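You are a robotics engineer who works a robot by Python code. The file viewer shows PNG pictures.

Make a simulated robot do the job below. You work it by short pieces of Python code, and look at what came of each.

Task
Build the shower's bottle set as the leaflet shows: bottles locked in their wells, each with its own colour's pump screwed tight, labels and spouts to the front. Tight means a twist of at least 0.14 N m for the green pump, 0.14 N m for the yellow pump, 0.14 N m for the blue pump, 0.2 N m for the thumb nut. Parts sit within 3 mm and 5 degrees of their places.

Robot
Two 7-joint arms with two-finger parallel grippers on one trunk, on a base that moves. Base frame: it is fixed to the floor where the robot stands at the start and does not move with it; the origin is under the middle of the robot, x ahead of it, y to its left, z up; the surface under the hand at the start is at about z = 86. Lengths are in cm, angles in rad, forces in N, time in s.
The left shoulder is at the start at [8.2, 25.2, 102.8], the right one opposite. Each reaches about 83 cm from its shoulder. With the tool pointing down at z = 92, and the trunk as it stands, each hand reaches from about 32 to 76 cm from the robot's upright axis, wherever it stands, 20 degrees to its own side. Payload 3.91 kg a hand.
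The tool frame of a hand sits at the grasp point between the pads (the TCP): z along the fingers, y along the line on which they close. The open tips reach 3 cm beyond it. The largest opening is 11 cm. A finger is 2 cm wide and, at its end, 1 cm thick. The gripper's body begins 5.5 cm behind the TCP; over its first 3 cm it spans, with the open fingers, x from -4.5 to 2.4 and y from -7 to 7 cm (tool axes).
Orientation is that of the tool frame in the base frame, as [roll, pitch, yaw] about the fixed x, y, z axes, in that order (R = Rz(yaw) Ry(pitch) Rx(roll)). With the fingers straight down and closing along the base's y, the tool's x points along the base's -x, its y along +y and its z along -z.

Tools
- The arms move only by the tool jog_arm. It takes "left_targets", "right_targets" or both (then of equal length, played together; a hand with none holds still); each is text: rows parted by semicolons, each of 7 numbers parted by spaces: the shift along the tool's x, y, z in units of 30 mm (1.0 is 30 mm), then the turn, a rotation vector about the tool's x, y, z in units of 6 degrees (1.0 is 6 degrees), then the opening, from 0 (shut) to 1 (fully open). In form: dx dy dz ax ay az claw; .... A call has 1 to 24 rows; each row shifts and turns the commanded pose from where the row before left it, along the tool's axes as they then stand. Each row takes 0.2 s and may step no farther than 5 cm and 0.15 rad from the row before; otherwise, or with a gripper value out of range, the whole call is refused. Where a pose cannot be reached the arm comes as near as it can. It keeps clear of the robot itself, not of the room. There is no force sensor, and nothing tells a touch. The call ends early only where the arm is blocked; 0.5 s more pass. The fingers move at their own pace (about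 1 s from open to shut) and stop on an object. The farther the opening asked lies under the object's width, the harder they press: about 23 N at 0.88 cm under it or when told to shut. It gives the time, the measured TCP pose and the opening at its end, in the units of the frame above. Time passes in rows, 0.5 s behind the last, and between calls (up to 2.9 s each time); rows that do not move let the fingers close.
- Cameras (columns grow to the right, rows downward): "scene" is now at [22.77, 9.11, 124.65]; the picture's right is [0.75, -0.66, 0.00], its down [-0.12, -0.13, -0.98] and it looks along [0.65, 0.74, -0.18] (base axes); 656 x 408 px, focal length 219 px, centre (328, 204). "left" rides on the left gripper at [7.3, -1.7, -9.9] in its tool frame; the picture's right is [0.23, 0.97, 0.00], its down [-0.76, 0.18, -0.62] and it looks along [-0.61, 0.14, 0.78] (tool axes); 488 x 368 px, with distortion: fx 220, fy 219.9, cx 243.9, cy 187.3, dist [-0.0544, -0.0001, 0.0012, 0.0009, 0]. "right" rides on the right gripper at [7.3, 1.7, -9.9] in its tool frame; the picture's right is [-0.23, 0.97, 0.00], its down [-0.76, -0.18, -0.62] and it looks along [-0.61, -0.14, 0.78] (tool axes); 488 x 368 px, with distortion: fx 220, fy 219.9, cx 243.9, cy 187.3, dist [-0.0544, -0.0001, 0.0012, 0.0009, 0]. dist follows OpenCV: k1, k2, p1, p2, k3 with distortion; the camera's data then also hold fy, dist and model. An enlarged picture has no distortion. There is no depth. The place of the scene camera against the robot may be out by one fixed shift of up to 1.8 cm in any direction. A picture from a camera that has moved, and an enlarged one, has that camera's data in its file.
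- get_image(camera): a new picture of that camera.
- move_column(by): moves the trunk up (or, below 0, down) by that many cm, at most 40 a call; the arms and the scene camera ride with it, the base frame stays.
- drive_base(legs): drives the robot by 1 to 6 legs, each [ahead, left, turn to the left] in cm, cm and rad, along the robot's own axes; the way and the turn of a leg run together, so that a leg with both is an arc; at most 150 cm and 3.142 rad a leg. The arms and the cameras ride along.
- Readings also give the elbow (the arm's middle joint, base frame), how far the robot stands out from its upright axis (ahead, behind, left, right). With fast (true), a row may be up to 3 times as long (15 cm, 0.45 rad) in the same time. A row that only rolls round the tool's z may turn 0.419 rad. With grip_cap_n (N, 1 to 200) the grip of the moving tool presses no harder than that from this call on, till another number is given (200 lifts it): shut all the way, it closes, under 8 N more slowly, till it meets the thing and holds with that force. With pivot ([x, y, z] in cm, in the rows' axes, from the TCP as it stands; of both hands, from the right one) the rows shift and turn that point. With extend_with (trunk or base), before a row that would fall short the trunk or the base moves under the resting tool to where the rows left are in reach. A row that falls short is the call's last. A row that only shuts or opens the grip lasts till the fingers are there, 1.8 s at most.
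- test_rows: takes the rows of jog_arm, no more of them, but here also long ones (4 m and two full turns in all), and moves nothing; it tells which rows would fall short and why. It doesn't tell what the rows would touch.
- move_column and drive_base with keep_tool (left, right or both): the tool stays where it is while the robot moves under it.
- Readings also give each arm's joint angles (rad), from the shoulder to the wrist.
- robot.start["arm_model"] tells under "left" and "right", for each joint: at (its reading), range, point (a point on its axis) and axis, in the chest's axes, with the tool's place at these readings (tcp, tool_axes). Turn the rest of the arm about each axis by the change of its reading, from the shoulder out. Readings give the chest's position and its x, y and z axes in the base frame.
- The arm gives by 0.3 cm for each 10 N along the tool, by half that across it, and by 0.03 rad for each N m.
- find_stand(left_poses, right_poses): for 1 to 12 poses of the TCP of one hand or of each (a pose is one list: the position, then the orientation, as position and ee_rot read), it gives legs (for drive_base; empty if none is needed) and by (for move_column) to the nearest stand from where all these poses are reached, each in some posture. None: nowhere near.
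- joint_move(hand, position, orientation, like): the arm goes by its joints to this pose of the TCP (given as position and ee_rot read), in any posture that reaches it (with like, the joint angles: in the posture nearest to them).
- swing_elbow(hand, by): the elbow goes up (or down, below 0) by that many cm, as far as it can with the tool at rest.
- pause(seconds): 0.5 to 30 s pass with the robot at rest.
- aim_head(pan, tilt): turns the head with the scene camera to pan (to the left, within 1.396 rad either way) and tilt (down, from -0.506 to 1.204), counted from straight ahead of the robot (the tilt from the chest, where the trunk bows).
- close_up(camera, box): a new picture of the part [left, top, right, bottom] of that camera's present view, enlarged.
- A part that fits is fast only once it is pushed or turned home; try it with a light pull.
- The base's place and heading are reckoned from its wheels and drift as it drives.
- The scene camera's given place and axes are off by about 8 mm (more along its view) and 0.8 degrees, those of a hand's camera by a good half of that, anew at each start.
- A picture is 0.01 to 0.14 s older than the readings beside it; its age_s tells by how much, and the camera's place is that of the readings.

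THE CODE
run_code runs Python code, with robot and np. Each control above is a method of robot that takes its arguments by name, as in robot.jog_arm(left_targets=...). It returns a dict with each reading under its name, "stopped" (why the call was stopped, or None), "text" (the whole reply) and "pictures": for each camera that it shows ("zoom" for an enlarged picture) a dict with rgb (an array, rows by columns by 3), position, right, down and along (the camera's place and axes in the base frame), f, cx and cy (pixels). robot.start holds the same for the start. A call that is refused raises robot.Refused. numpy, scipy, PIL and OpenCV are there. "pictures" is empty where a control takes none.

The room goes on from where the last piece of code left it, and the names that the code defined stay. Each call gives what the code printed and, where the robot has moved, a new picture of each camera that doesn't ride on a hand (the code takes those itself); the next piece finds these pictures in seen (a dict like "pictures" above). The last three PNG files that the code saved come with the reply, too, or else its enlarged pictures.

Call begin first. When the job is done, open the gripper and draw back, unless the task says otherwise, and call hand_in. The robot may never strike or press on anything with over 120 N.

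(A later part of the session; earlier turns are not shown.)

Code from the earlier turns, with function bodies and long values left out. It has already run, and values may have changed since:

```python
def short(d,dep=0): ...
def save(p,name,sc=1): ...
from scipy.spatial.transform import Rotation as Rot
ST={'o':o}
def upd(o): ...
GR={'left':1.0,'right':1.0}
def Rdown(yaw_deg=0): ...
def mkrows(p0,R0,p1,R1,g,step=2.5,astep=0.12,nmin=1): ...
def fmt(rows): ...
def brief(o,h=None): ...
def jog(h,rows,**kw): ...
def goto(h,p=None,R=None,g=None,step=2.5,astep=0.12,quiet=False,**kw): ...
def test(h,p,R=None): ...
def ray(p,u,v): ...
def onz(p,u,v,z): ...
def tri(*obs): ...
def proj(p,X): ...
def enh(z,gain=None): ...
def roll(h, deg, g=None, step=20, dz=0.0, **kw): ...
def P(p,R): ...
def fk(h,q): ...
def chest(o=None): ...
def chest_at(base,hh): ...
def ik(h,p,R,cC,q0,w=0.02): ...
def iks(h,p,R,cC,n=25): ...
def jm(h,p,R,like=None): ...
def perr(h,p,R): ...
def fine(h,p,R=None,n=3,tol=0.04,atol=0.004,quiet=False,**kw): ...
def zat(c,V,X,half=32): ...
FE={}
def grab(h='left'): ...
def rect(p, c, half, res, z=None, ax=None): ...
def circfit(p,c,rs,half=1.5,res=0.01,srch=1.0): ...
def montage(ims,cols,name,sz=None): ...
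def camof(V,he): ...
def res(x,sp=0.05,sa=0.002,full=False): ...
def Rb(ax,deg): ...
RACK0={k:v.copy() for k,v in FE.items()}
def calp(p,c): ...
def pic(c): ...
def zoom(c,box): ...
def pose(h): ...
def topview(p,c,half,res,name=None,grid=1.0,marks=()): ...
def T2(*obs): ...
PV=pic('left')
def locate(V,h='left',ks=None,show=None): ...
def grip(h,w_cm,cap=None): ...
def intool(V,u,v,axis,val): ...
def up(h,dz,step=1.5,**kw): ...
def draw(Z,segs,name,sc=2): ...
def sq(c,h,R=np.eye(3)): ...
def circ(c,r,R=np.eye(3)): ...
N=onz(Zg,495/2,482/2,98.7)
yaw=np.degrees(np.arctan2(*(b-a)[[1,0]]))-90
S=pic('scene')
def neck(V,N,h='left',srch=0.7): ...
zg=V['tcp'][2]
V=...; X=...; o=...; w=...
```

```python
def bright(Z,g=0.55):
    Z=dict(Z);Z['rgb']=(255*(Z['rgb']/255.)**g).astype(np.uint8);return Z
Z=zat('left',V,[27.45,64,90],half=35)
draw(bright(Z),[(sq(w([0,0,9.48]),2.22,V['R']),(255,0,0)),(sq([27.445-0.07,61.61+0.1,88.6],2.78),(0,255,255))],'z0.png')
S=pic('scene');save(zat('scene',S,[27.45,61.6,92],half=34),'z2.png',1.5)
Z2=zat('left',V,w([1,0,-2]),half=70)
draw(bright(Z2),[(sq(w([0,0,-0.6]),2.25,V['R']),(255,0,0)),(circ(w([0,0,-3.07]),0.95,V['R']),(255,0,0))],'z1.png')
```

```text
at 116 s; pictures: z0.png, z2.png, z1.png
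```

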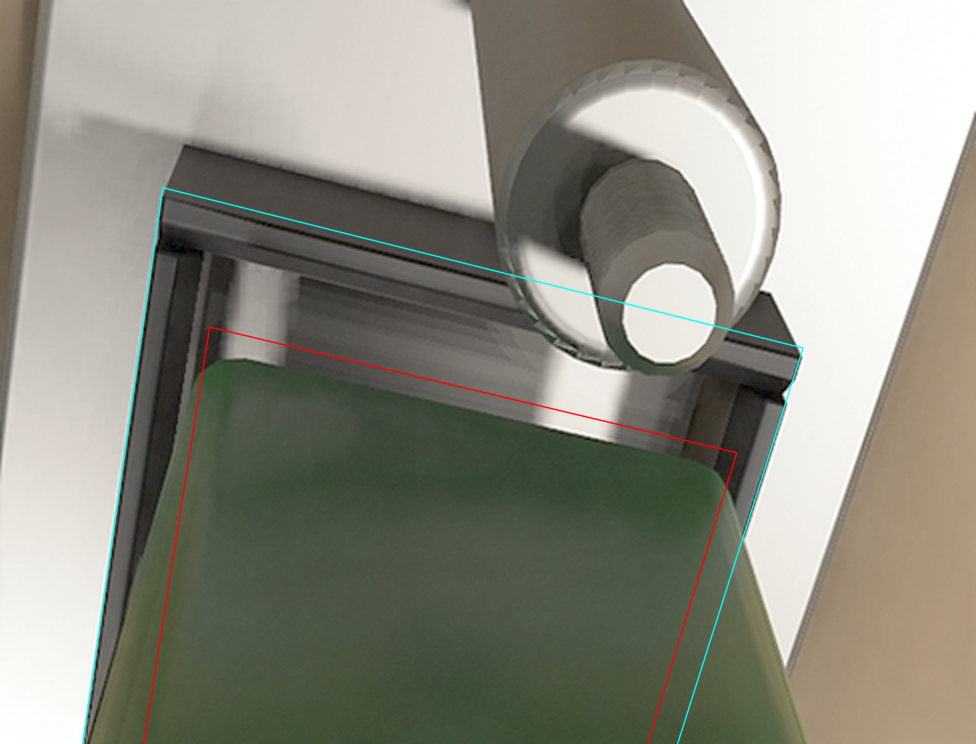

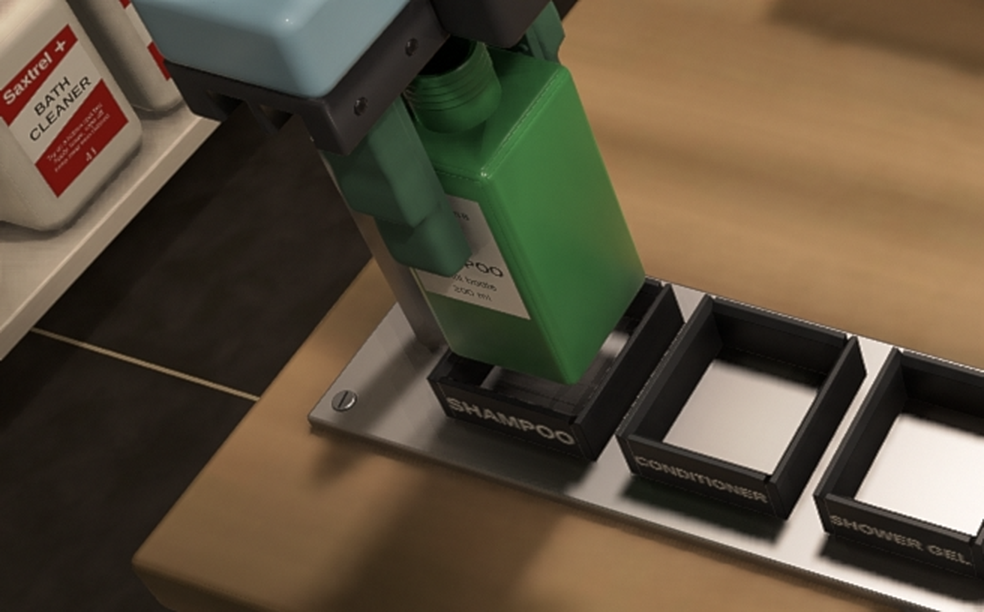

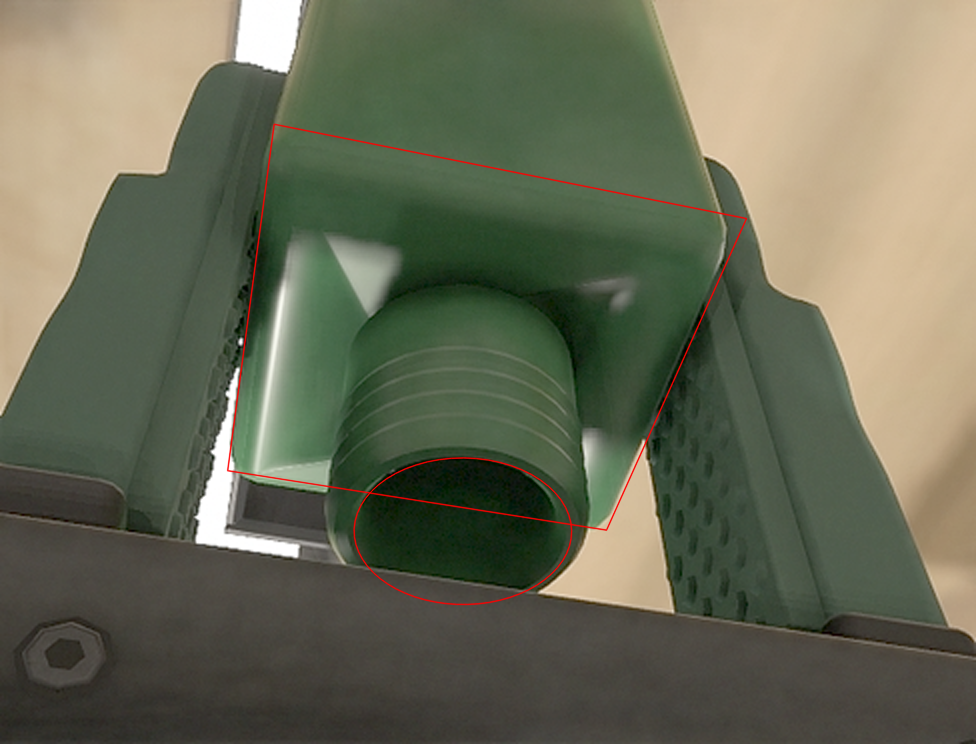

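```python
Rt=Rb('x',np.degrees(0.016))@Rdown(-90)
o=goto('left',[27.375,61.76,98.4],Rt,step=0.5)
def rackoff(V,ks):
    lo=locate(V,ks=ks);d=[X-FE[k] for k,(X,sc) in lo.items() if sc>0.75];return np.mean(d,0)
V=pic('left');d=rackoff(V,['s3','s4','t2']);foot=w([-0.2,0,9.48]);print('foot',foot,'want',np.array([27.445,61.61,0])+d)
Z=zat('left',V,[27.45,64,90],half=35)
draw(bright(Z),[(sq(foot,2.22,V['R']),(255,0,0)),(sq(np.array([27.445,61.61,88.6])+d,2.78),(0,255,255))],'z0.png')
```

```text
left [27.49, 61.81, 98.36] [-3.141, -0.008, 1.574] w 4.57 q [1.899, 1.189, -2.049, 1.93, 1.522, -1.265, -0.831] el [3.92, 79.04, 127.39]
EXTRA ["left joints allow a turn about the tool's z of: [2.094, -3.84]"]
s3 [24.13 67.88 86.64] [-0.04  0.02  0.  ] 0.38 0.91
s4 [30.68 67.88 86.65] [-0.05  0.02  0.  ] 0.4 0.97
t2 [27.42 66.58 98.84] [-0.02 -0.    0.  ] 0.19 0.97
foot [27.36389249 61.70377673 88.98231914] want [27.40666667 61.61833333  0.        ]
at 117 s; pictures: scene, z0.png
```

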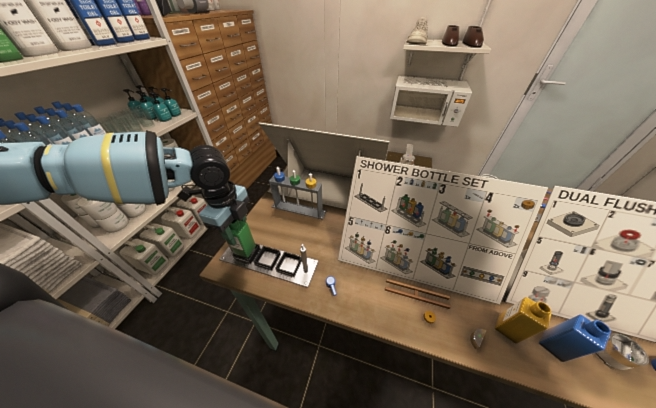

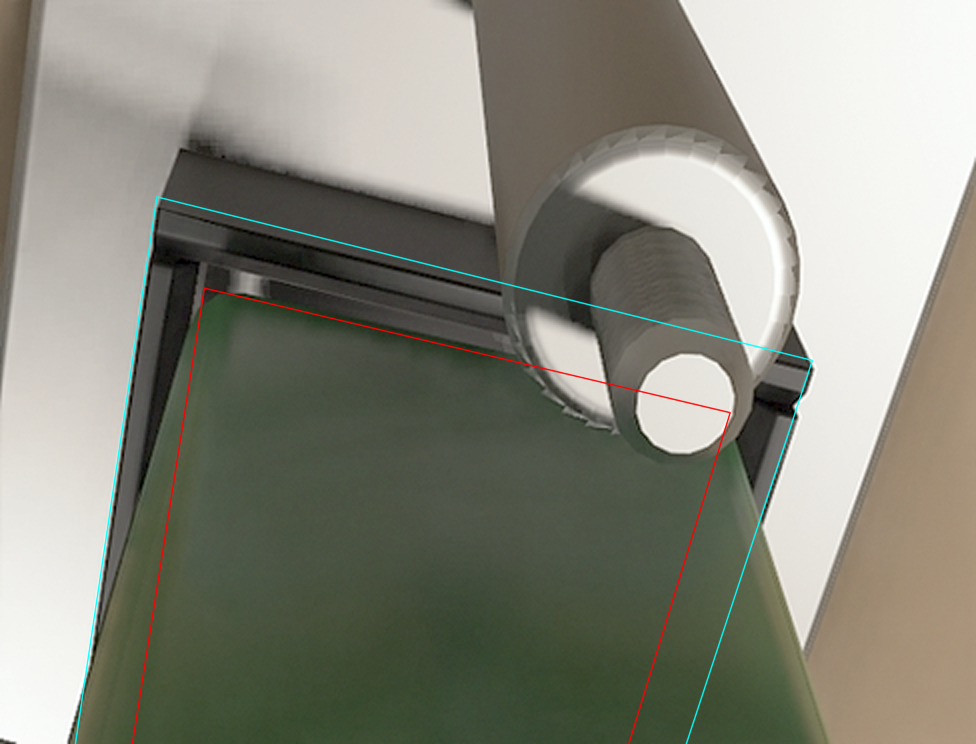

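```python
def mv(h,d,step=0.4,g=None,n=None,**kw):
    R=pose(h)[1];d=np.array(d,float);n=n or max(1,int(np.ceil(np.linalg.norm(d)/step)));dl=R.T@d/n/3
    return jog(h,[[*dl,0,0,0,GR[h] if g is None else g]]*n,**kw)
o=mv('left',[0.04,-0.08,-1.2],0.3);brief(o,'left')
V=pic('left');X=neck(V,w([0,0,-3.07]));print(V['tcp'])
o=mv('left',[0,0,96.0-V['tcp'][2]],0.3);brief(o,'left')
V=pic('left');X=neck(V,w([0,0,-3.07]));print(V['tcp'])
S=pic('scene');save(zat('scene',S,[27.45,61.6,92],half=34),'z2.png',1.5)
```

```text
left [27.49, 61.7, 97.23] [-3.138, -0.013, 1.573] w 4.57 q [1.874, 1.175, -2.054, 1.92, 1.504, -1.244, -0.824] el [4.07, 78.77, 126.42]
EXTRA ["left joints allow a turn about the tool's z of: [2.094, -3.84]"]
neck [ 27.45  61.73 100.5 ] 0.93 0.52 in tool [ 0.01 -0.02 -3.07]
[27.46699982 61.75959027 97.42837182]
left [27.45, 61.65, 96.19] [-3.14, -0.011, 1.573] w 4.57 q [1.845, 1.166, -2.056, 1.904, 1.492, -1.218, -0.827] el [4.46, 78.72, 126.39]
EXTRA ["left joints allow a turn about the tool's z of: [2.094, -3.84]"]
neck [27.42 61.77 99.34] 0.93 0.52 in tool [ 0.01 -0.02 -3.07]
[27.44183252 61.79811961 96.2695498 ]
at 120 s; pictures: scene, z2.png
```

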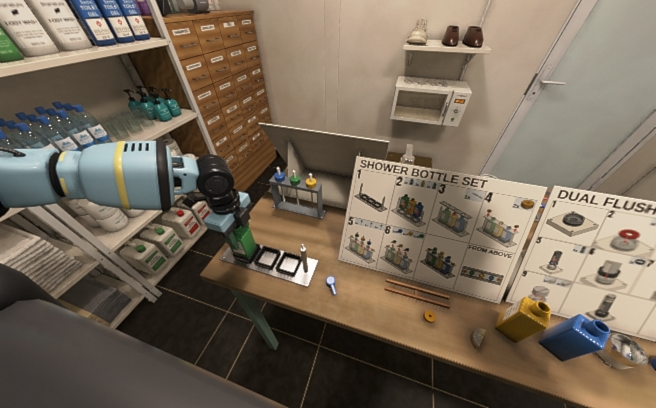

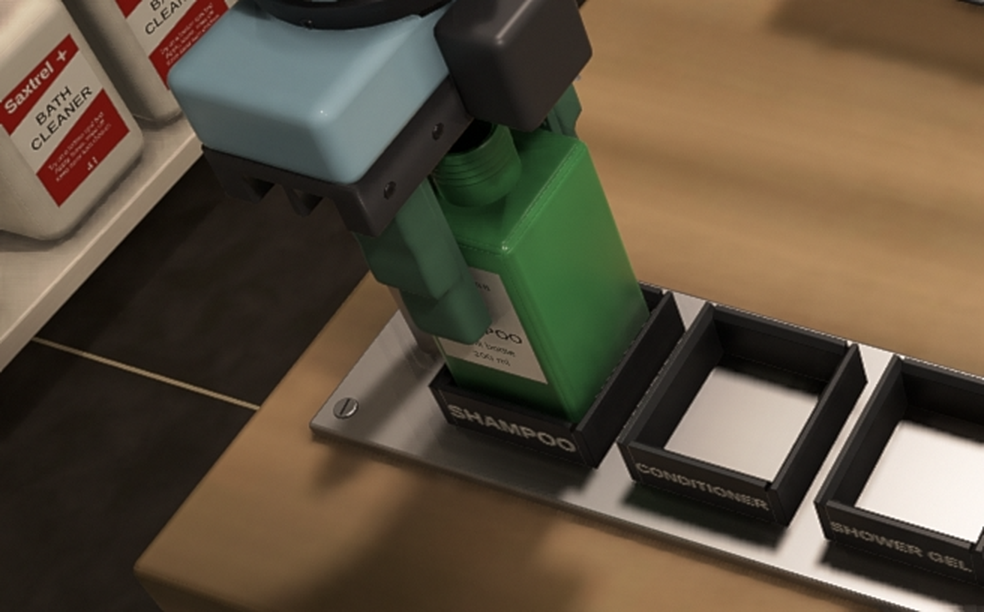

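```python
o=mv('left',[0,0,-0.35],0.2);brief(o,'left')
o=grip('left',6.5)
o=up('left',8,1.5);brief(o,'left')
V=pic('left');d=rackoff(V,['s3','s4','t2']);X=neck(V,np.array([27.45,61.6,99.1]));print(X-d)
Zn1=zat('left',V,[27.45,61.6,97],half=50);save(Zn1,'z0.png',2)
o=goto('left',[27.5,52,112],Rdown(0),astep=0.14)
V=pic('left');d=rackoff(V,['s1','s2','s3','t1','t2']);X=neck(V,np.array([27.45,61.6,99.1]));print(X-d)
```

```text
left [27.48, 61.67, 96.18] [-3.139, -0.005, 1.573] w 4.57 q [1.843, 1.166, -2.054, 1.899, 1.497, -1.218, -0.833] el [4.62, 78.58, 126.04]
EXTRA ["left joints allow a turn about the tool's z of: [2.094, -3.84]"]
width 6.45 None
left [27.5, 61.49, 103.41] [-3.141, -0.014, 1.574] w 6.45 q [1.967, 1.204, -1.981, 1.955, 1.583, -1.391, -0.836] el [3.12, 79.14, 128.48]
EXTRA ["left joints allow a turn about the tool's z of: [2.094, -3.84]"]
s3 [24.08 67.92 86.64] [-0.09  0.06  0.  ] 0.38 0.9
s4 [30.65 67.9  86.65] [-0.09  0.03  0.  ] 0.4 0.96
t2 [27.38 66.62 98.84] [-0.07  0.03  0.  ] 0.2 0.95
neck [27.38 61.56 99.1 ] 0.97 0.94 in tool [-0.16  0.05  4.45]
[27.45333333 61.51333333 99.1       ]
left [27.7, 52.17, 111.81] [-3.141, 0.001, -3.14] w 6.45 q [2.128, 1.004, -1.918, 2.009, 1.772, -1.485, 0.962] el [7.77, 75.61, 133.02]
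EXTRA ["left joints allow a turn about the tool's z of: [3.84, -2.094]"]
s1 [24.1  41.76 86.66] [-0.05  0.01  0.  ] 0.4 0.93
s2 [30.69 41.76 86.64] [-0.05  0.01  0.  ] 0.4 0.94
s3 [24.09 67.91 86.64] [-0.07  0.05  0.  ] 0.4 0.93
t1 [27.43 43.03 98.82] [-0.02 -0.01  0.  ] 0.19 0.98
t2 [27.41 66.63 98.84] [-0.04  0.05  0.  ] 0.19 0.86
neck [27.44 61.74 99.1 ] 0.97 0.97 in tool [ 0.19  9.48 12.88]
[27.492 61.726 99.1  ]
at 126 s; pictures: scene, z0.png
```

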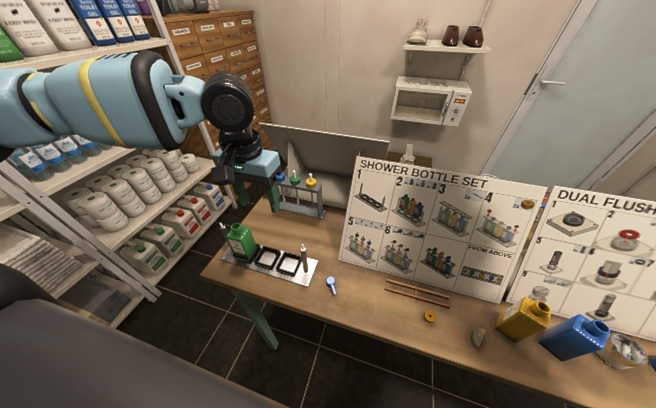

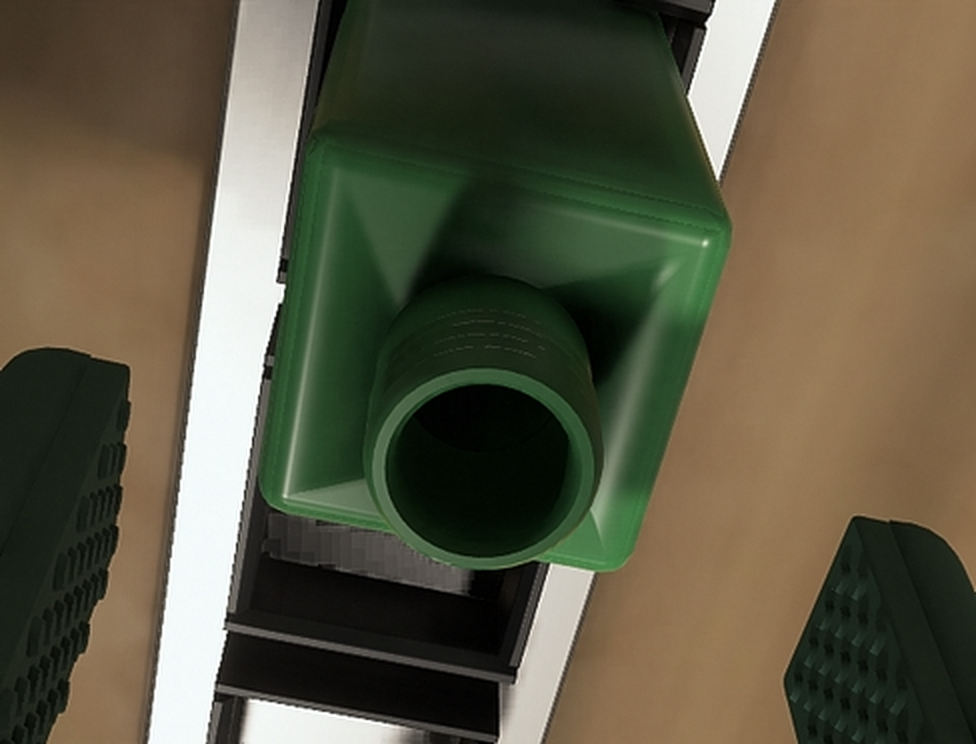

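```python
o=goto('left',[27,50,113],Rdown(0),quiet=True)
o=upd(robot.drive_base(legs=[[0,-38,0]])); print(o['robot x, y, heading'],o.get('stopped'));brief(o,'left')
o=goto('left',[27,2,113],Rdown(-60),astep=0.14)
V=pic('left');save(V,'l.png',2)
Vy=V;Zy=zat('left',V,[28,-7,94],half=80);save(Zy,'z0.png',2)
```

```text
[-12.17, -14.56, 0.003] None
left [26.97, 11.23, 112.92] [3.14, 0.001, -3.14] w 6.45 q [2.164, 0.955, -1.92, 2.039, 1.806, -1.478, 1.03] el [8.55, 36.18, 134.06]
left [27.06, 2.1, 112.84] [3.141, -0.003, 2.09] w 6.45 q [2.073, 0.712, -1.812, 1.995, 1.817, -1.464, 0.185] el [14.2, 30.13, 134.61]
EXTRA ["left joints allow a turn about the tool's z of: [3.142, -3.142]"]
at 132 s; pictures: scene, l.png, z0.png
```

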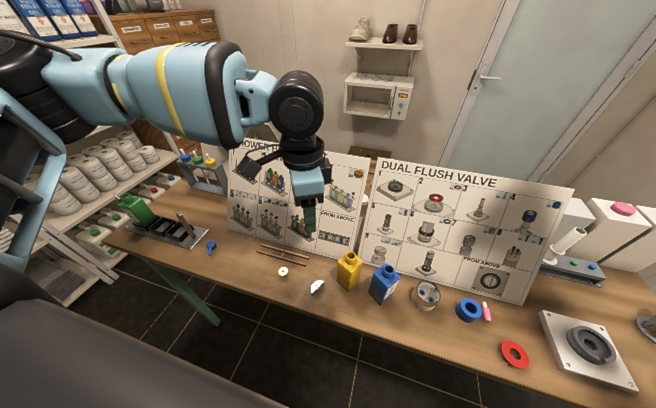

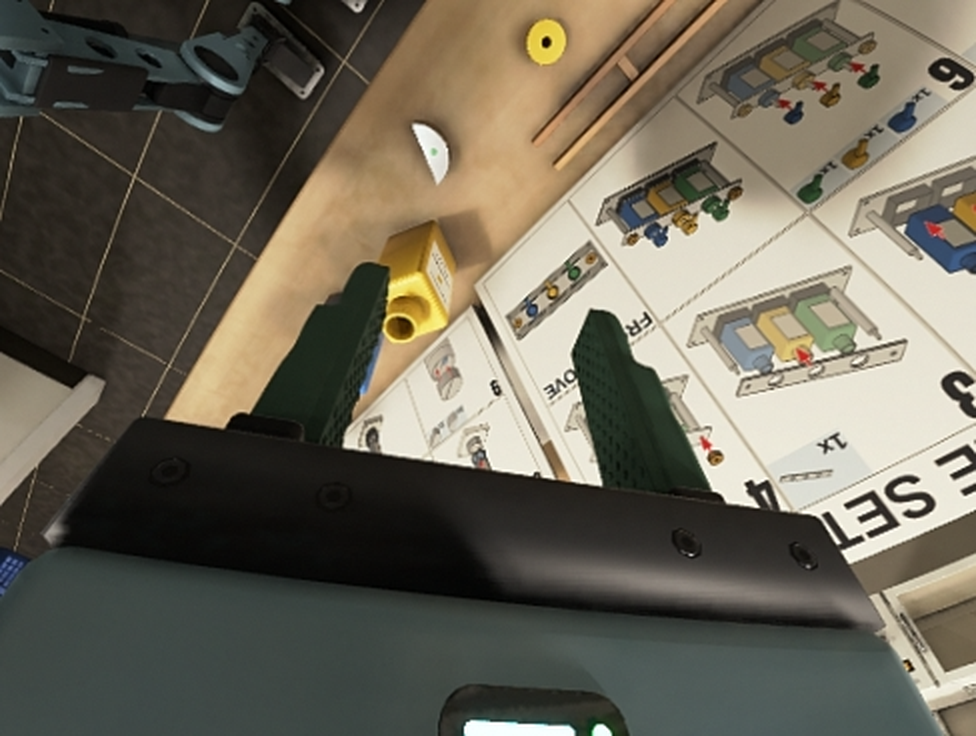

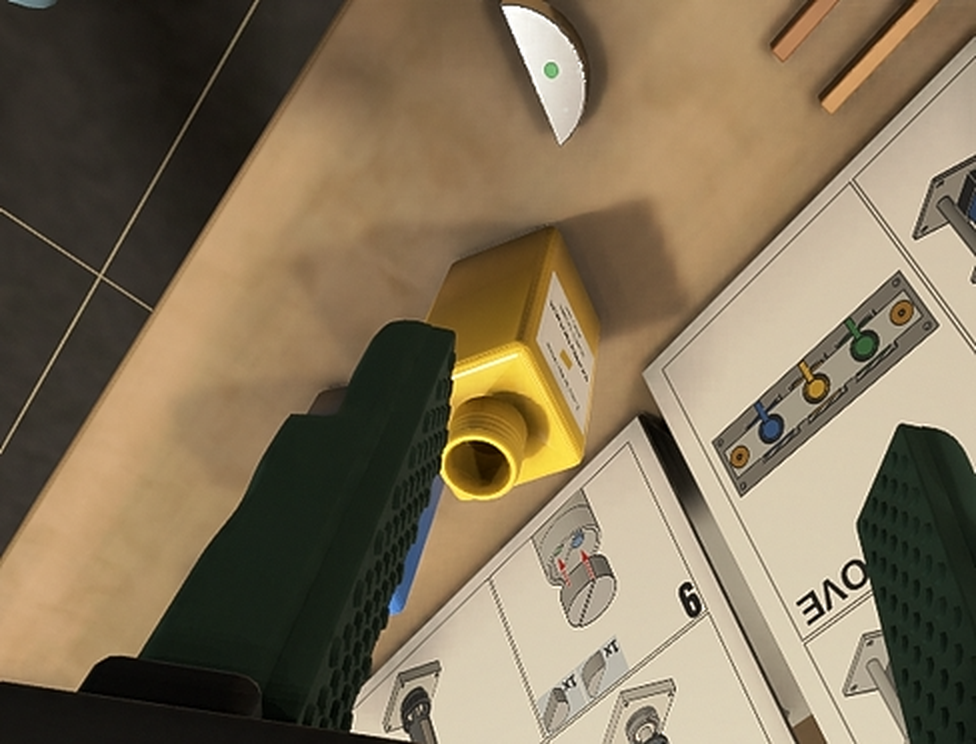

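```python
N=onz(Zy,480/2,467/2,98.7);print(N)
o=goto('left',[27,-9,111],Rdown(0),g=1.0,astep=0.14)
V=pic('left');save(V,'l.png',2)
Zy2=zat('left',V,[28,-12,96],half=70);save(Zy2,'z0.png',2)
S=pic('scene');save(zat('scene',S,[28,-12,93],half=40),'z2.png',1.5)
```

```text
[28.12623753 -7.10731423 98.7       ]
left [27.23, -9.07, 111.21] [-3.138, -0.006, -3.134] w 10.96 q [2.091, 0.374, -1.866, 1.847, 1.88, -1.337, 1.389] el [18.9, 20.11, 136.35]
EXTRA ["left joints allow a turn about the tool's z of: [4.363, -2.094]"]
at 135 s; pictures: scene, l.png, z0.png, z2.png
```

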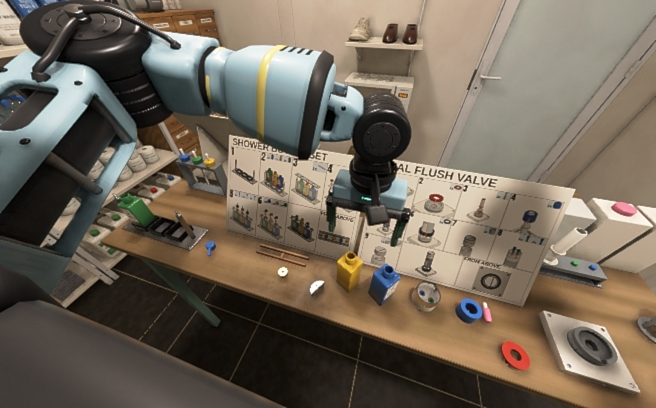

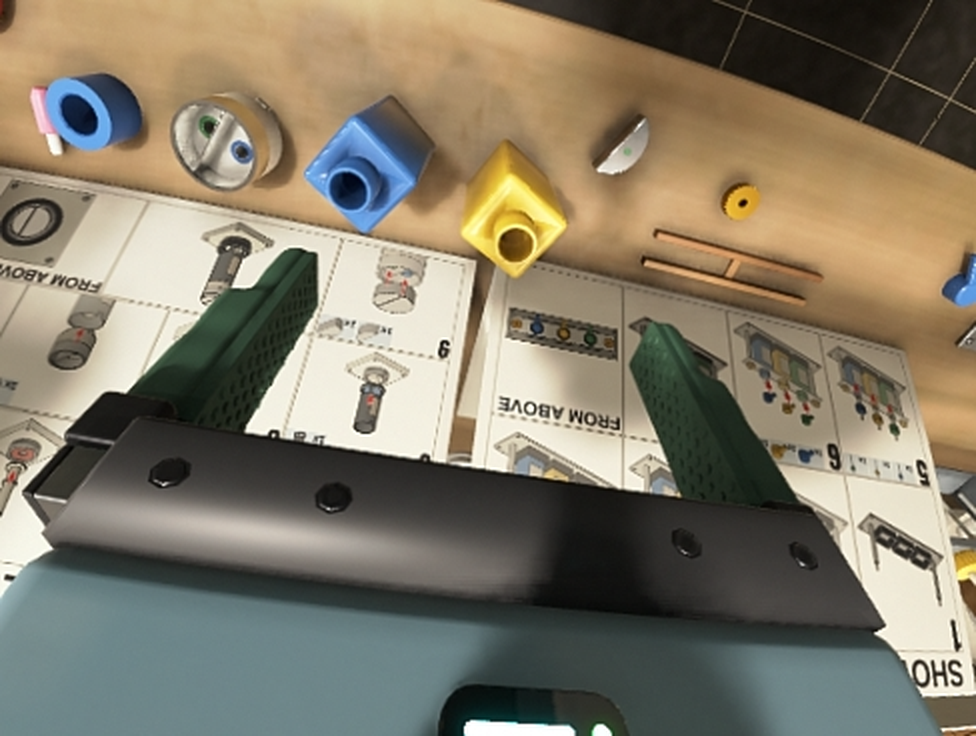

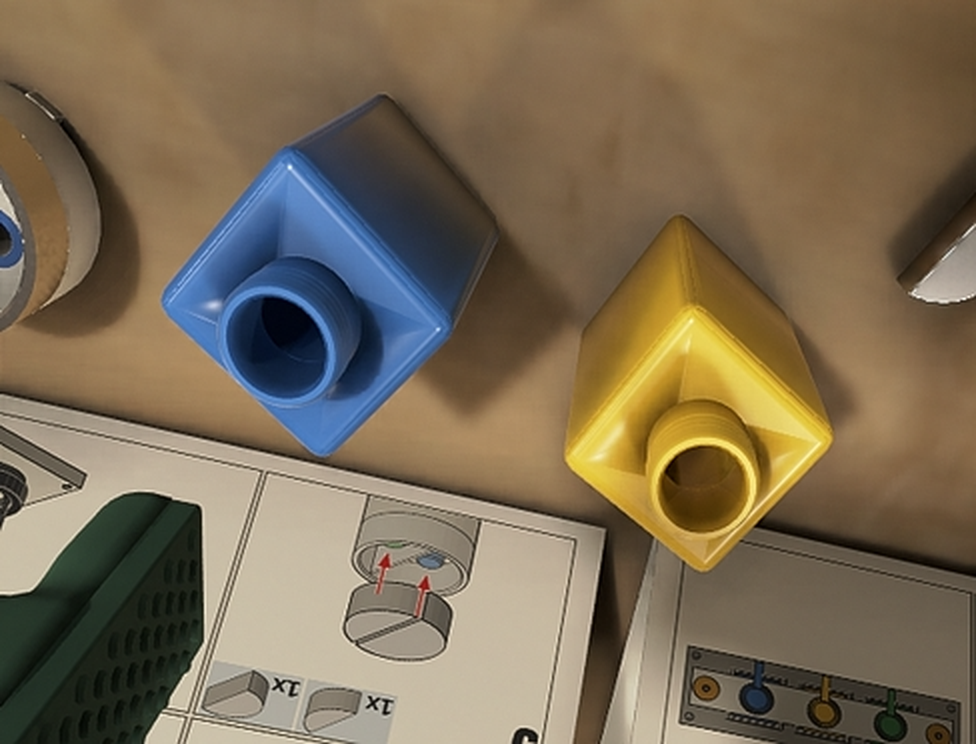

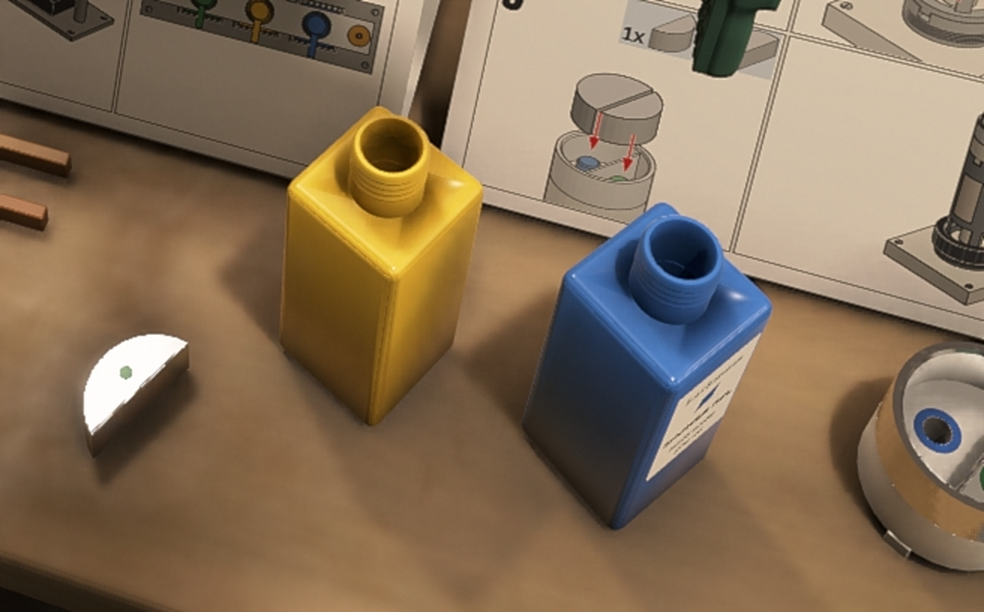

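```python
def sqpose(Z,pts,z=96.2):
    P=np.array([onz(Z,u/2,v/2,z) for u,v in pts]);c=P.mean(0);a=np.arctan2(P[:,1]-c[1],P[:,0]-c[0]);m=np.angle(np.exp(4j*a).mean())/4
    return c.round(2),(np.degrees(m)+45)%90,P.round(1)
cy,ay,Py=sqpose(Zy2,[(693,300),(833,438),(704,573),(565,460)]);print(cy,ay,Py)
cb,ab,Pb=sqpose(Zy2,[(288,146),(453,327),(322,457),(161,302)]);print(cb,ab,Pb)
NY=neck(V,onz(Zy2,704/2,488/2,98.7));NB=neck(V,onz(Zy2,277/2,348/2,98.7))
yaw=ay-90
o=goto('left',[NY[0],NY[1],110],Rdown(yaw),g=6.2/11,astep=0.14,quiet=True)
o=goto('left',[NY[0],NY[1],103.5],Rdown(yaw),step=1.5)
V=pic('left');X=neck(V,NY);Z=zat('left',V,X+[0,0,-2],half=80)
Ry=Rb('z',ay)
draw(Z,[(sq([X[0],X[1],96.2],2.25,Ry),(255,0,0)),(sq([X[0],X[1],86.1],2.22,Ry),(255,0,0)),(circ(X,0.95),(255,0,0))],'z0.png')
```

```text
[28.23 -7.33 96.2 ] 62.77748486205684 [[ 25.2  -8.3  96.2]
 [ 27.3  -4.4  96.2]
 [ 31.2  -6.4  96.2]
 [ 29.2 -10.2  96.2]]
[ 27.38 -16.1   96.2 ] 53.95023118437955 [[ 24.4 -16.6  96.2]
 [ 26.9 -13.1  96.2]
 [ 30.4 -15.6  96.2]
 [ 27.8 -19.1  96.2]]
neck [28.2  -7.36 98.7 ] 0.96 0.97 in tool [-1.11  1.76 12.43]
neck [ 27.35 -16.1   98.7 ] 0.96 0.99 in tool [-0.21 -6.97 12.46]
left [28.1, -7.41, 103.44] [3.14, 0.003, 2.67] w 6.16 q [1.937, 0.398, -1.932, 1.85, 1.698, -1.255, 0.922] el [20.11, 20.73, 131.45]
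EXTRA ["left joints allow a turn about the tool's z of: [3.84, -2.094]"]
neck [28.03 -7.31 98.7 ] 0.97 0.81 in tool [-0.04  0.09  4.79]
at 137 s; pictures: scene, z0.png
```

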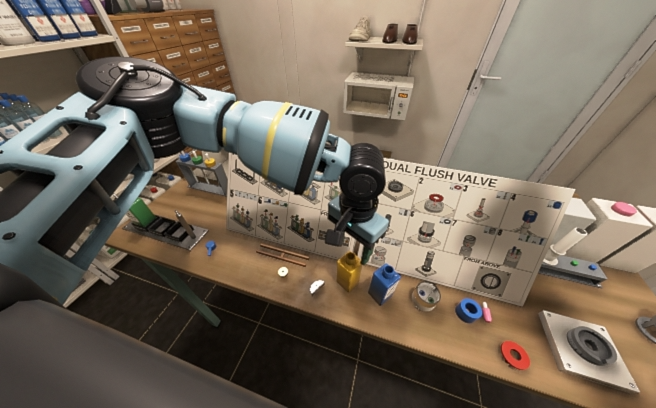

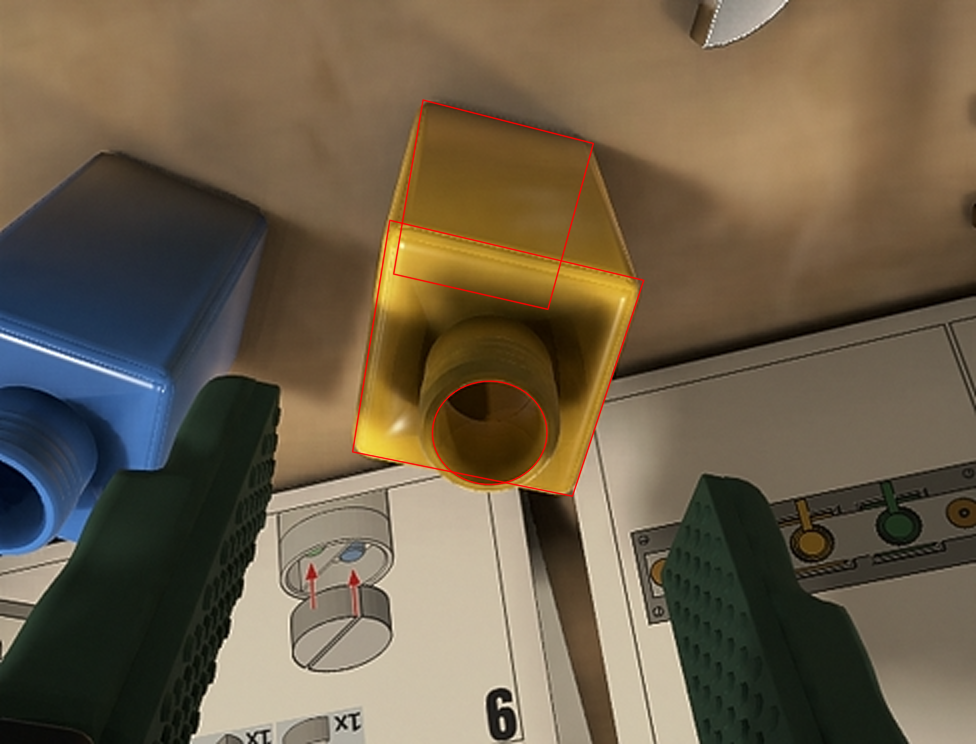

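```python
o=goto('left',[X[0],X[1],98.5],Rdown(yaw),step=1.2,quiet=True)
V=pic('left');X=neck(V,NY)
o=goto('left',[X[0],X[1],95.4],Rdown(yaw),step=1.0)
V=pic('left');X=neck(V,NY)
o=grip('left',0)
V=pic('left');X=neck(V,NY);zg=V['tcp'][2];print(V['tcp'])
o=up('left',1.2,0.5);o=upd(robot.pause(seconds=1));brief(o,'left')
V=pic('left');X=neck(V,NY+[0,0,V['tcp'][2]-zg]);ZF=zg-86.0
Z=zat('left',V,w([2,0,ZF]),half=35)
draw(bright(Z,0.8),[(sq(w([0,0,ZF-0.1]),2.22,V['R']),(255,0,0))],'z0.png');save(V,'l.png',1.5)
```

```text
neck [28.02 -7.27 98.7 ] 0.96 0.73 in tool [ 0.01  0.04 -0.25]
left [28.2, -7.13, 95.54] [-3.137, -0.003, 2.662] w 6.16 q [1.805, 0.365, -2.021, 1.791, 1.569, -1.145, 0.927] el [20.74, 19.76, 127.38]
EXTRA ["left joints allow a turn about the tool's z of: [3.84, -2.094]"]
neck [28.01 -7.29 98.7 ] 0.96 0.51 in tool [ 0.04 -0.17 -3.21]
width 4.59 None
neck [28.07 -7.19 98.7 ] 0.96 0.53 in tool [ 0.03 -0.04 -3.21]
[28.09919239 -7.17919057 95.48580453]
left [28.18, -7.23, 96.78] [-3.138, -0.004, 2.661] w 4.59 q [1.826, 0.372, -2.004, 1.805, 1.588, -1.166, 0.927] el [20.64, 19.98, 127.94]
neck [ 27.97  -7.23 100.03] 0.96 0.52 in tool [ 0.04 -0.04 -3.21]
at 143 s; pictures: scene, z0.png, l.png
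```

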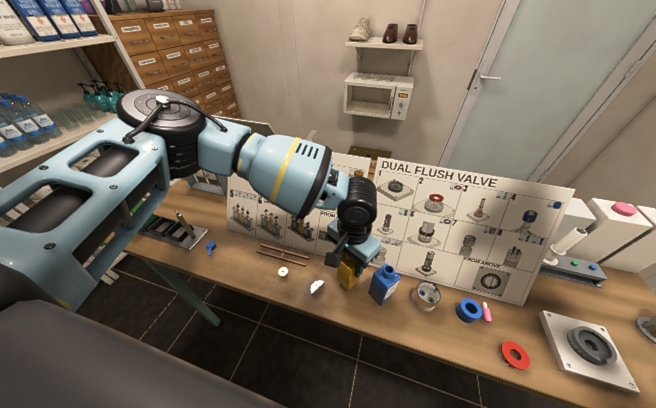

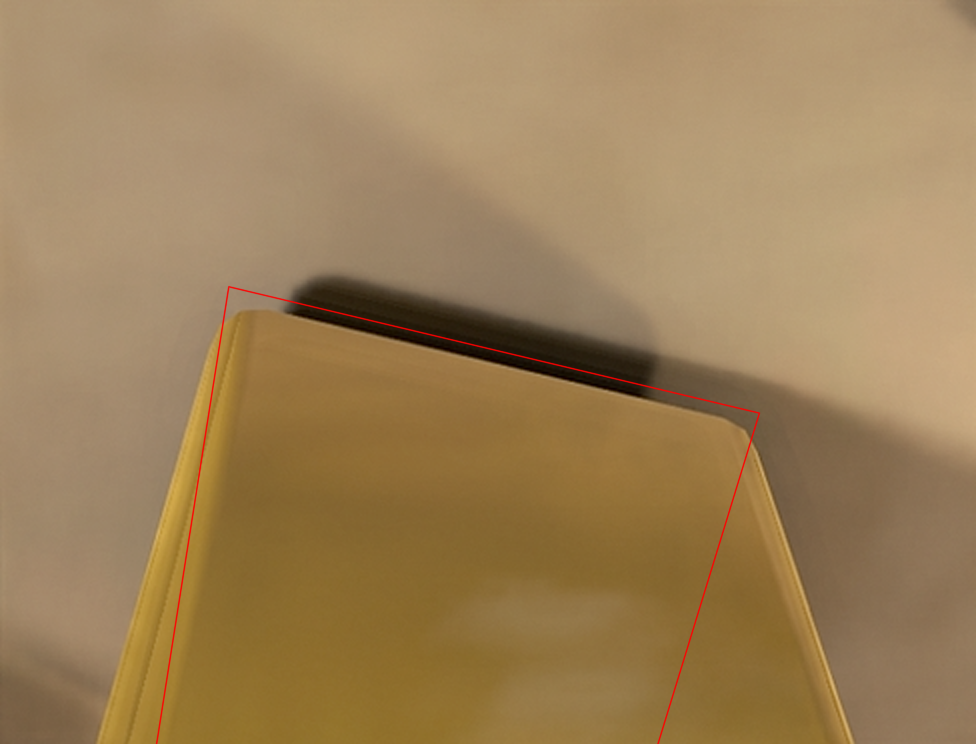

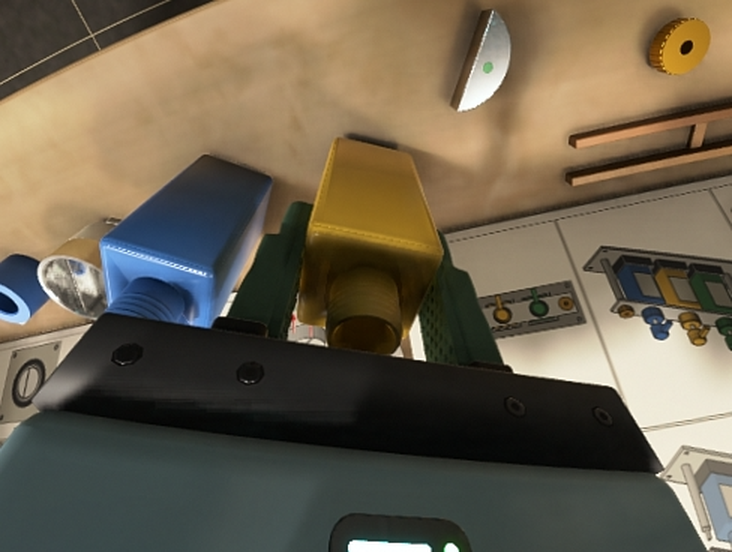

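```python
def held(h,lo):
    wv=ST['o'][h+'_grip_width']
    if wv<lo: raise RuntimeError('lost grip %s'%wv)
o=goto('left',[27.5,-4.5,100],Rdown(yaw),step=1.0,quiet=True);held('left',4.3)
o=goto('left',[27,-4.0,101],Rdown(90),step=1.0,astep=0.1);held('left',4.3)
o=upd(robot.drive_base(legs=[[0,38,0]])); print(o['robot x, y, heading'],o.get('stopped'));brief(o,'left');held('left',4.3)
p0,_=pose('left')
o=goto('left',[27.4,p0[1],110.5],Rdown(90),step=1.5,quiet=True);held('left',4.3)
o=goto('left',[27.4,54.3,110.5],Rdown(90),step=1.5);held('left',4.3)
V=pic('left');lo=locate(V,ks=['s1','s2','t1','s3','s4'],show='m.png');save(V,'l.png',1.5)
```

```text
left [27.1, -4.1, 101.0] [-3.141, 0.009, -1.565] w 4.59 q [1.95, 0.468, -2.028, 1.927, 1.656, -1.183, 2.971] el [18.82, 23.22, 131.6]
EXTRA ["left joints allow a turn about the tool's z of: [5.934, 0.0]"]
[-12.05, 23.16, 0.0] None
left [27.0, 33.99, 100.97] [3.141, 0.008, -1.565] w 4.59 q [1.95, 0.468, -2.028, 1.927, 1.655, -1.183, 2.969] el [18.92, 61.15, 131.46]
left [27.15, 54.4, 110.37] [-3.138, 0.0, -1.574] w 4.59 q [2.187, 1.07, -2.016, 2.028, 1.752, -1.449, 2.466] el [5.84, 76.69, 132.31]
EXTRA ["left joints allow a turn about the tool's z of: [5.411, -0.524]"]
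s3 [23.99 66.65 86.64] [-0.18 -1.22  0.  ] 0.38 0.16
s4 [30.31 66.72 86.65] [-0.43 -1.14  0.  ] 0.4 0.21
at 158 s; pictures: scene, m.png, l.png
```

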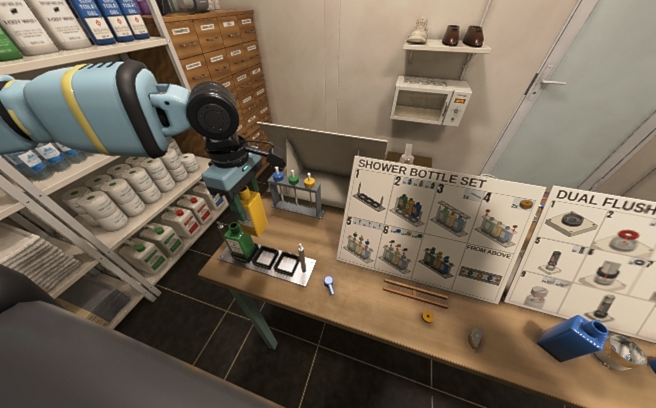

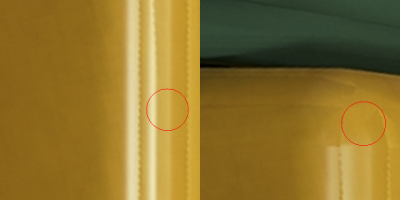

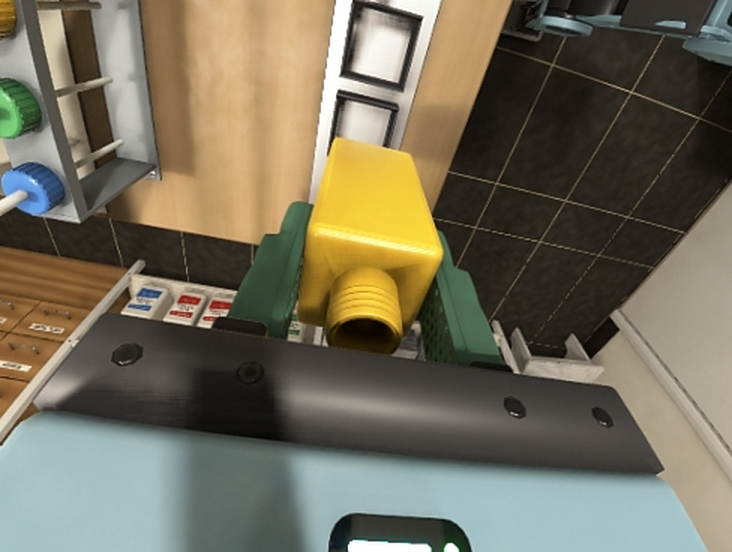

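```python
RC0=np.array([27.445,54.81,0]);RK={'t':np.zeros(3),'a':0.0}
def rk(p):  # rack coords (as first measured) -> present base frame
    p=np.array(p,float);return RC0+RK['t']+Rb('z',RK['a'])@(p-RC0)
def register(pairs,fixyaw=False):
    A=np.array([a for a,b in pairs]);B=np.array([b for a,b in pairs])
    if not fixyaw:
        a=A[:,:2]-A[:,:2].mean(0);b=B[:,:2]-B[:,:2].mean(0)
        RK['a']=np.degrees(np.arctan2((a[:,0]*b[:,1]-a[:,1]*b[:,0]).sum(),(a*b).sum()))
    RK['t']=np.zeros(3);t=(B-np.array([rk(p) for p in A])).mean(0);t[2]=0;RK['t']=t
    for k in FE: FE[k]=rk(RACK0[k])
    print('rack t',t.round(2),'yaw',round(RK['a'],2),'res',np.abs(B-np.array([rk(p) for p in A]))[:,:2].max().round(2))
def reg(V,ks=None,fixyaw=False,show=None,thr=0.75):
    lo=locate(V,ks=ks,show=show);pr=[(RACK0[k],X) for k,(X,sc) in lo.items() if sc>thr]
    register(pr,fixyaw);return lo
o=goto('left',[27.4,46.5,110.5],Rdown(90),step=1.5);held('left',4.3)
V=pic('left');lo=reg(V,ks=['s1','s2','t1'],show='m.png',fixyaw=True)
Z=zoom('left',(130,0,370,150))
draw(Z,[(sq(rk([27.445,y,88.6]),2.78,Rb('z',RK['a'])),(0,255,255)) for y in(48.01,54.81)],'z0.png')
```

```text
left [27.45, 46.45, 110.55] [3.138, 0.001, -1.567] w 4.59 q [2.138, 0.859, -1.972, 2.021, 1.792, -1.395, 2.658] el [11.01, 71.91, 134.67]
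EXTRA ["left joints allow a turn about the tool's z of: [5.585, -0.349]"]
s1 [24.19 41.8  86.66] [0.04 0.05 0.  ] 0.39 0.96
s2 [30.78 41.81 86.64] [0.05 0.05 0.  ] 0.39 0.96
t1 [27.49 43.11 98.82] [0.04 0.08 0.  ] 0.2 0.96
rack t [0.04 0.06 0.  ] yaw 0.0 res 0.02
at 160 s; pictures: scene, m.png, z0.png
```

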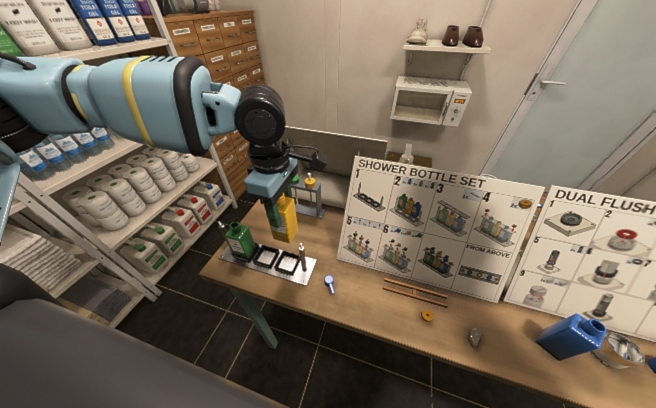

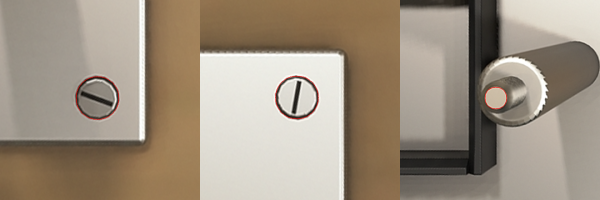

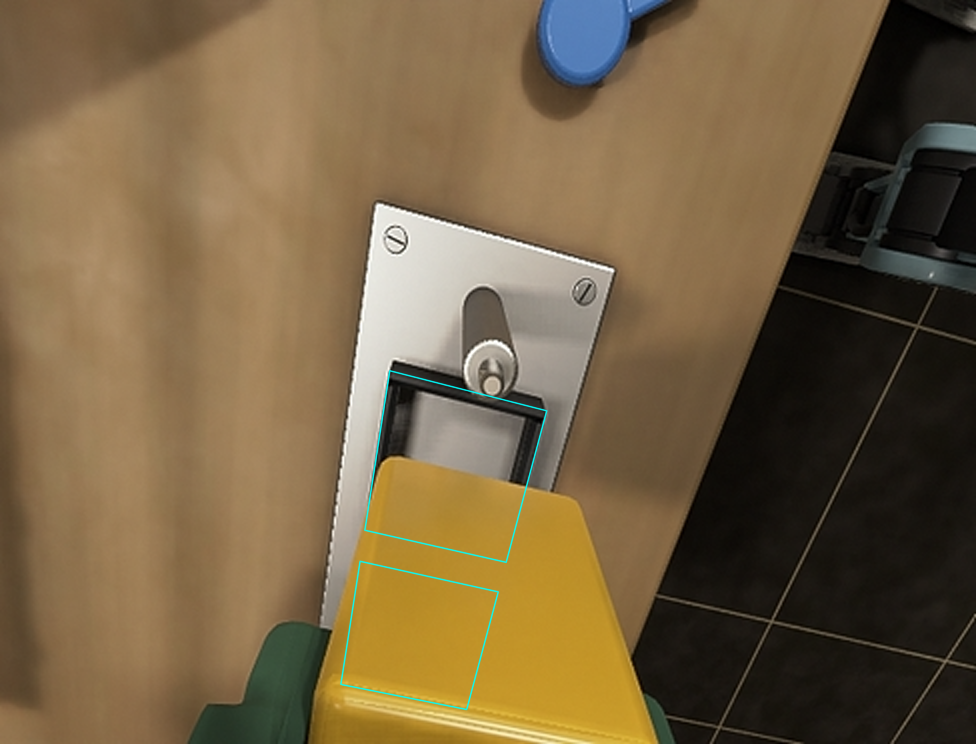

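```python
W=rk([27.445,54.81,88.6])
o=goto('left',[W[0],W[1]-0.1,110],Rdown(90),step=1.5,quiet=True)
o=goto('left',[W[0],W[1]-0.1,101],Rdown(90),step=1.5,quiet=True)
o=goto('left',[W[0],W[1]-0.1,98.6],Rdown(90),step=0.8);held('left',4.3)
V=pic('left');foot=w([-0.14,0,ZF-0.1]);print('foot',foot,W,Rot.from_matrix(V['R']@Rdown(90).T).as_rotvec())
Z=zat('left',V,W+[0,-2.5,0],half=35)
draw(bright(Z,0.6),[(sq(foot,2.22,V['R']),(255,0,0)),(sq(W,2.78),(0,255,255)),(sq(rk([27.445,48.01,88.6]),2.78),(0,255,255))],'z0.png')
```

```text
left [27.53, 54.6, 98.63] [-3.139, -0.005, -1.575] w 4.59 q [1.92, 1.031, -2.1, 1.974, 1.539, -1.21, 2.482] el [7.83, 75.6, 128.14]
EXTRA ["left joints allow a turn about the tool's z of: [5.411, -0.524]"]
foot [27.5494822  54.86904049 89.03710638] [27.48333333 54.86833333 88.6       ] [-0.00194067 -0.00160486 -0.00384745]
at 164 s; pictures: scene, z0.png
```

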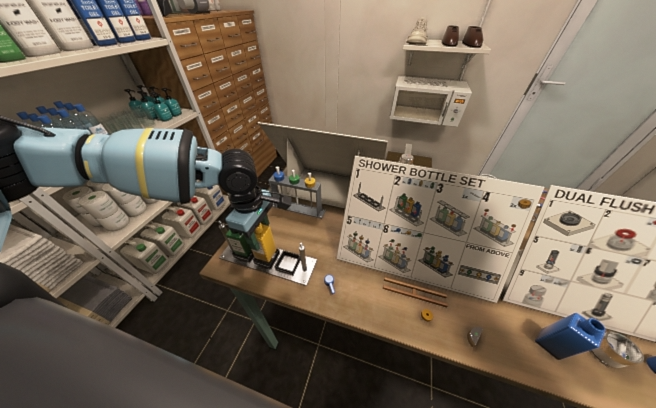

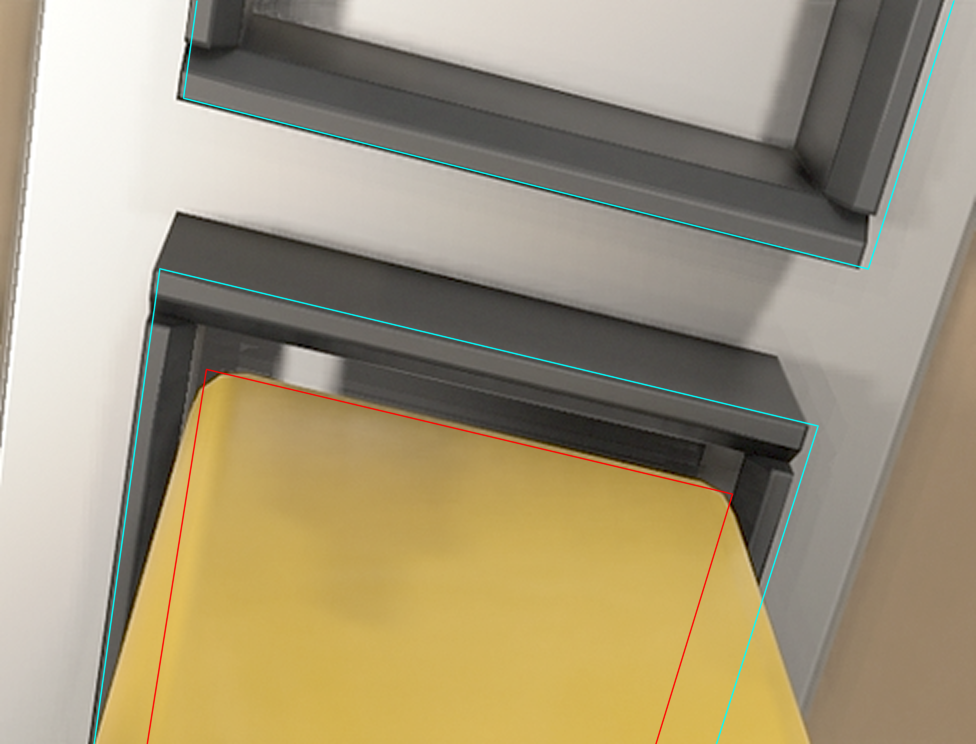

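```python
o=mv('left',[0,0.0,-1.3],0.3);V=pic('left');X=neck(V,w([0,0,-3.21]));print(V['tcp'])
o=mv('left',[0,0,96.05-V['tcp'][2]],0.3);V=pic('left');X=neck(V,w([0,0,-3.21]));print(V['tcp'])
ok=V['tcp'][2]<96.5
if ok:
    o=mv('left',[0,0,-0.35],0.2);print(pic('left')['tcp'])
    o=grip('left',6.5)
    o=up('left',8,1.5)
    o=goto('left',[27.5,52,112],Rdown(0),astep=0.14)
    V=pic('left');lo=reg(V,['s1','s2','s3','t1','t2']);X=neck(V,rk([27.45,61.6,99.3]));X=neck(V,rk([27.45,54.8,99.3]))
S=pic('scene');save(zat('scene',S,[27.45,55,92],half=40),'z2.png',1.5)
```

```text
neck [ 27.55  54.57 100.47] 0.96 0.5 in tool [ 0.02 -0.04 -3.21]
[27.50926674 54.58839092 97.25812803]
neck [27.52 54.77 99.32] 0.96 0.51 in tool [ 0.02 -0.04 -3.21]
[27.49497626 54.7814458  96.10833365]
[27.49588766 54.77611813 96.11061743]
width 6.47 None
left [27.94, 51.86, 111.83] [3.135, 0.004, 3.14] w 6.47 q [2.129, 1.002, -1.922, 2.002, 1.768, -1.489, 0.951] el [7.73, 74.89, 132.95]
EXTRA ["left joints allow a turn about the tool's z of: [3.84, -2.094]"]
s1 [24.15 41.72 86.66] [-0.05 -0.09  0.  ] 0.4 0.95
s2 [30.72 41.74 86.64] [-0.05 -0.08  0.  ] 0.4 0.93
s3 [24.08 67.86 86.64] [-0.11 -0.06  0.  ] 0.4 0.93
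t1 [27.46 43.   98.82] [-0.04 -0.09  0.  ] 0.19 0.98
t2 [27.4  66.58 98.84] [-0.09 -0.06  0.  ] 0.19 0.83
rack t [-0.03 -0.02  0.  ] yaw 0.12 res 0.02
neck [27.39 61.6  99.3 ] 0.96 0.95 in tool [ 0.35  9.62 12.71]
neck [27.35 54.83 99.3 ] 0.97 0.96 in tool [ 0.4   2.85 12.66]
at 173 s; pictures: scene, z2.png
```

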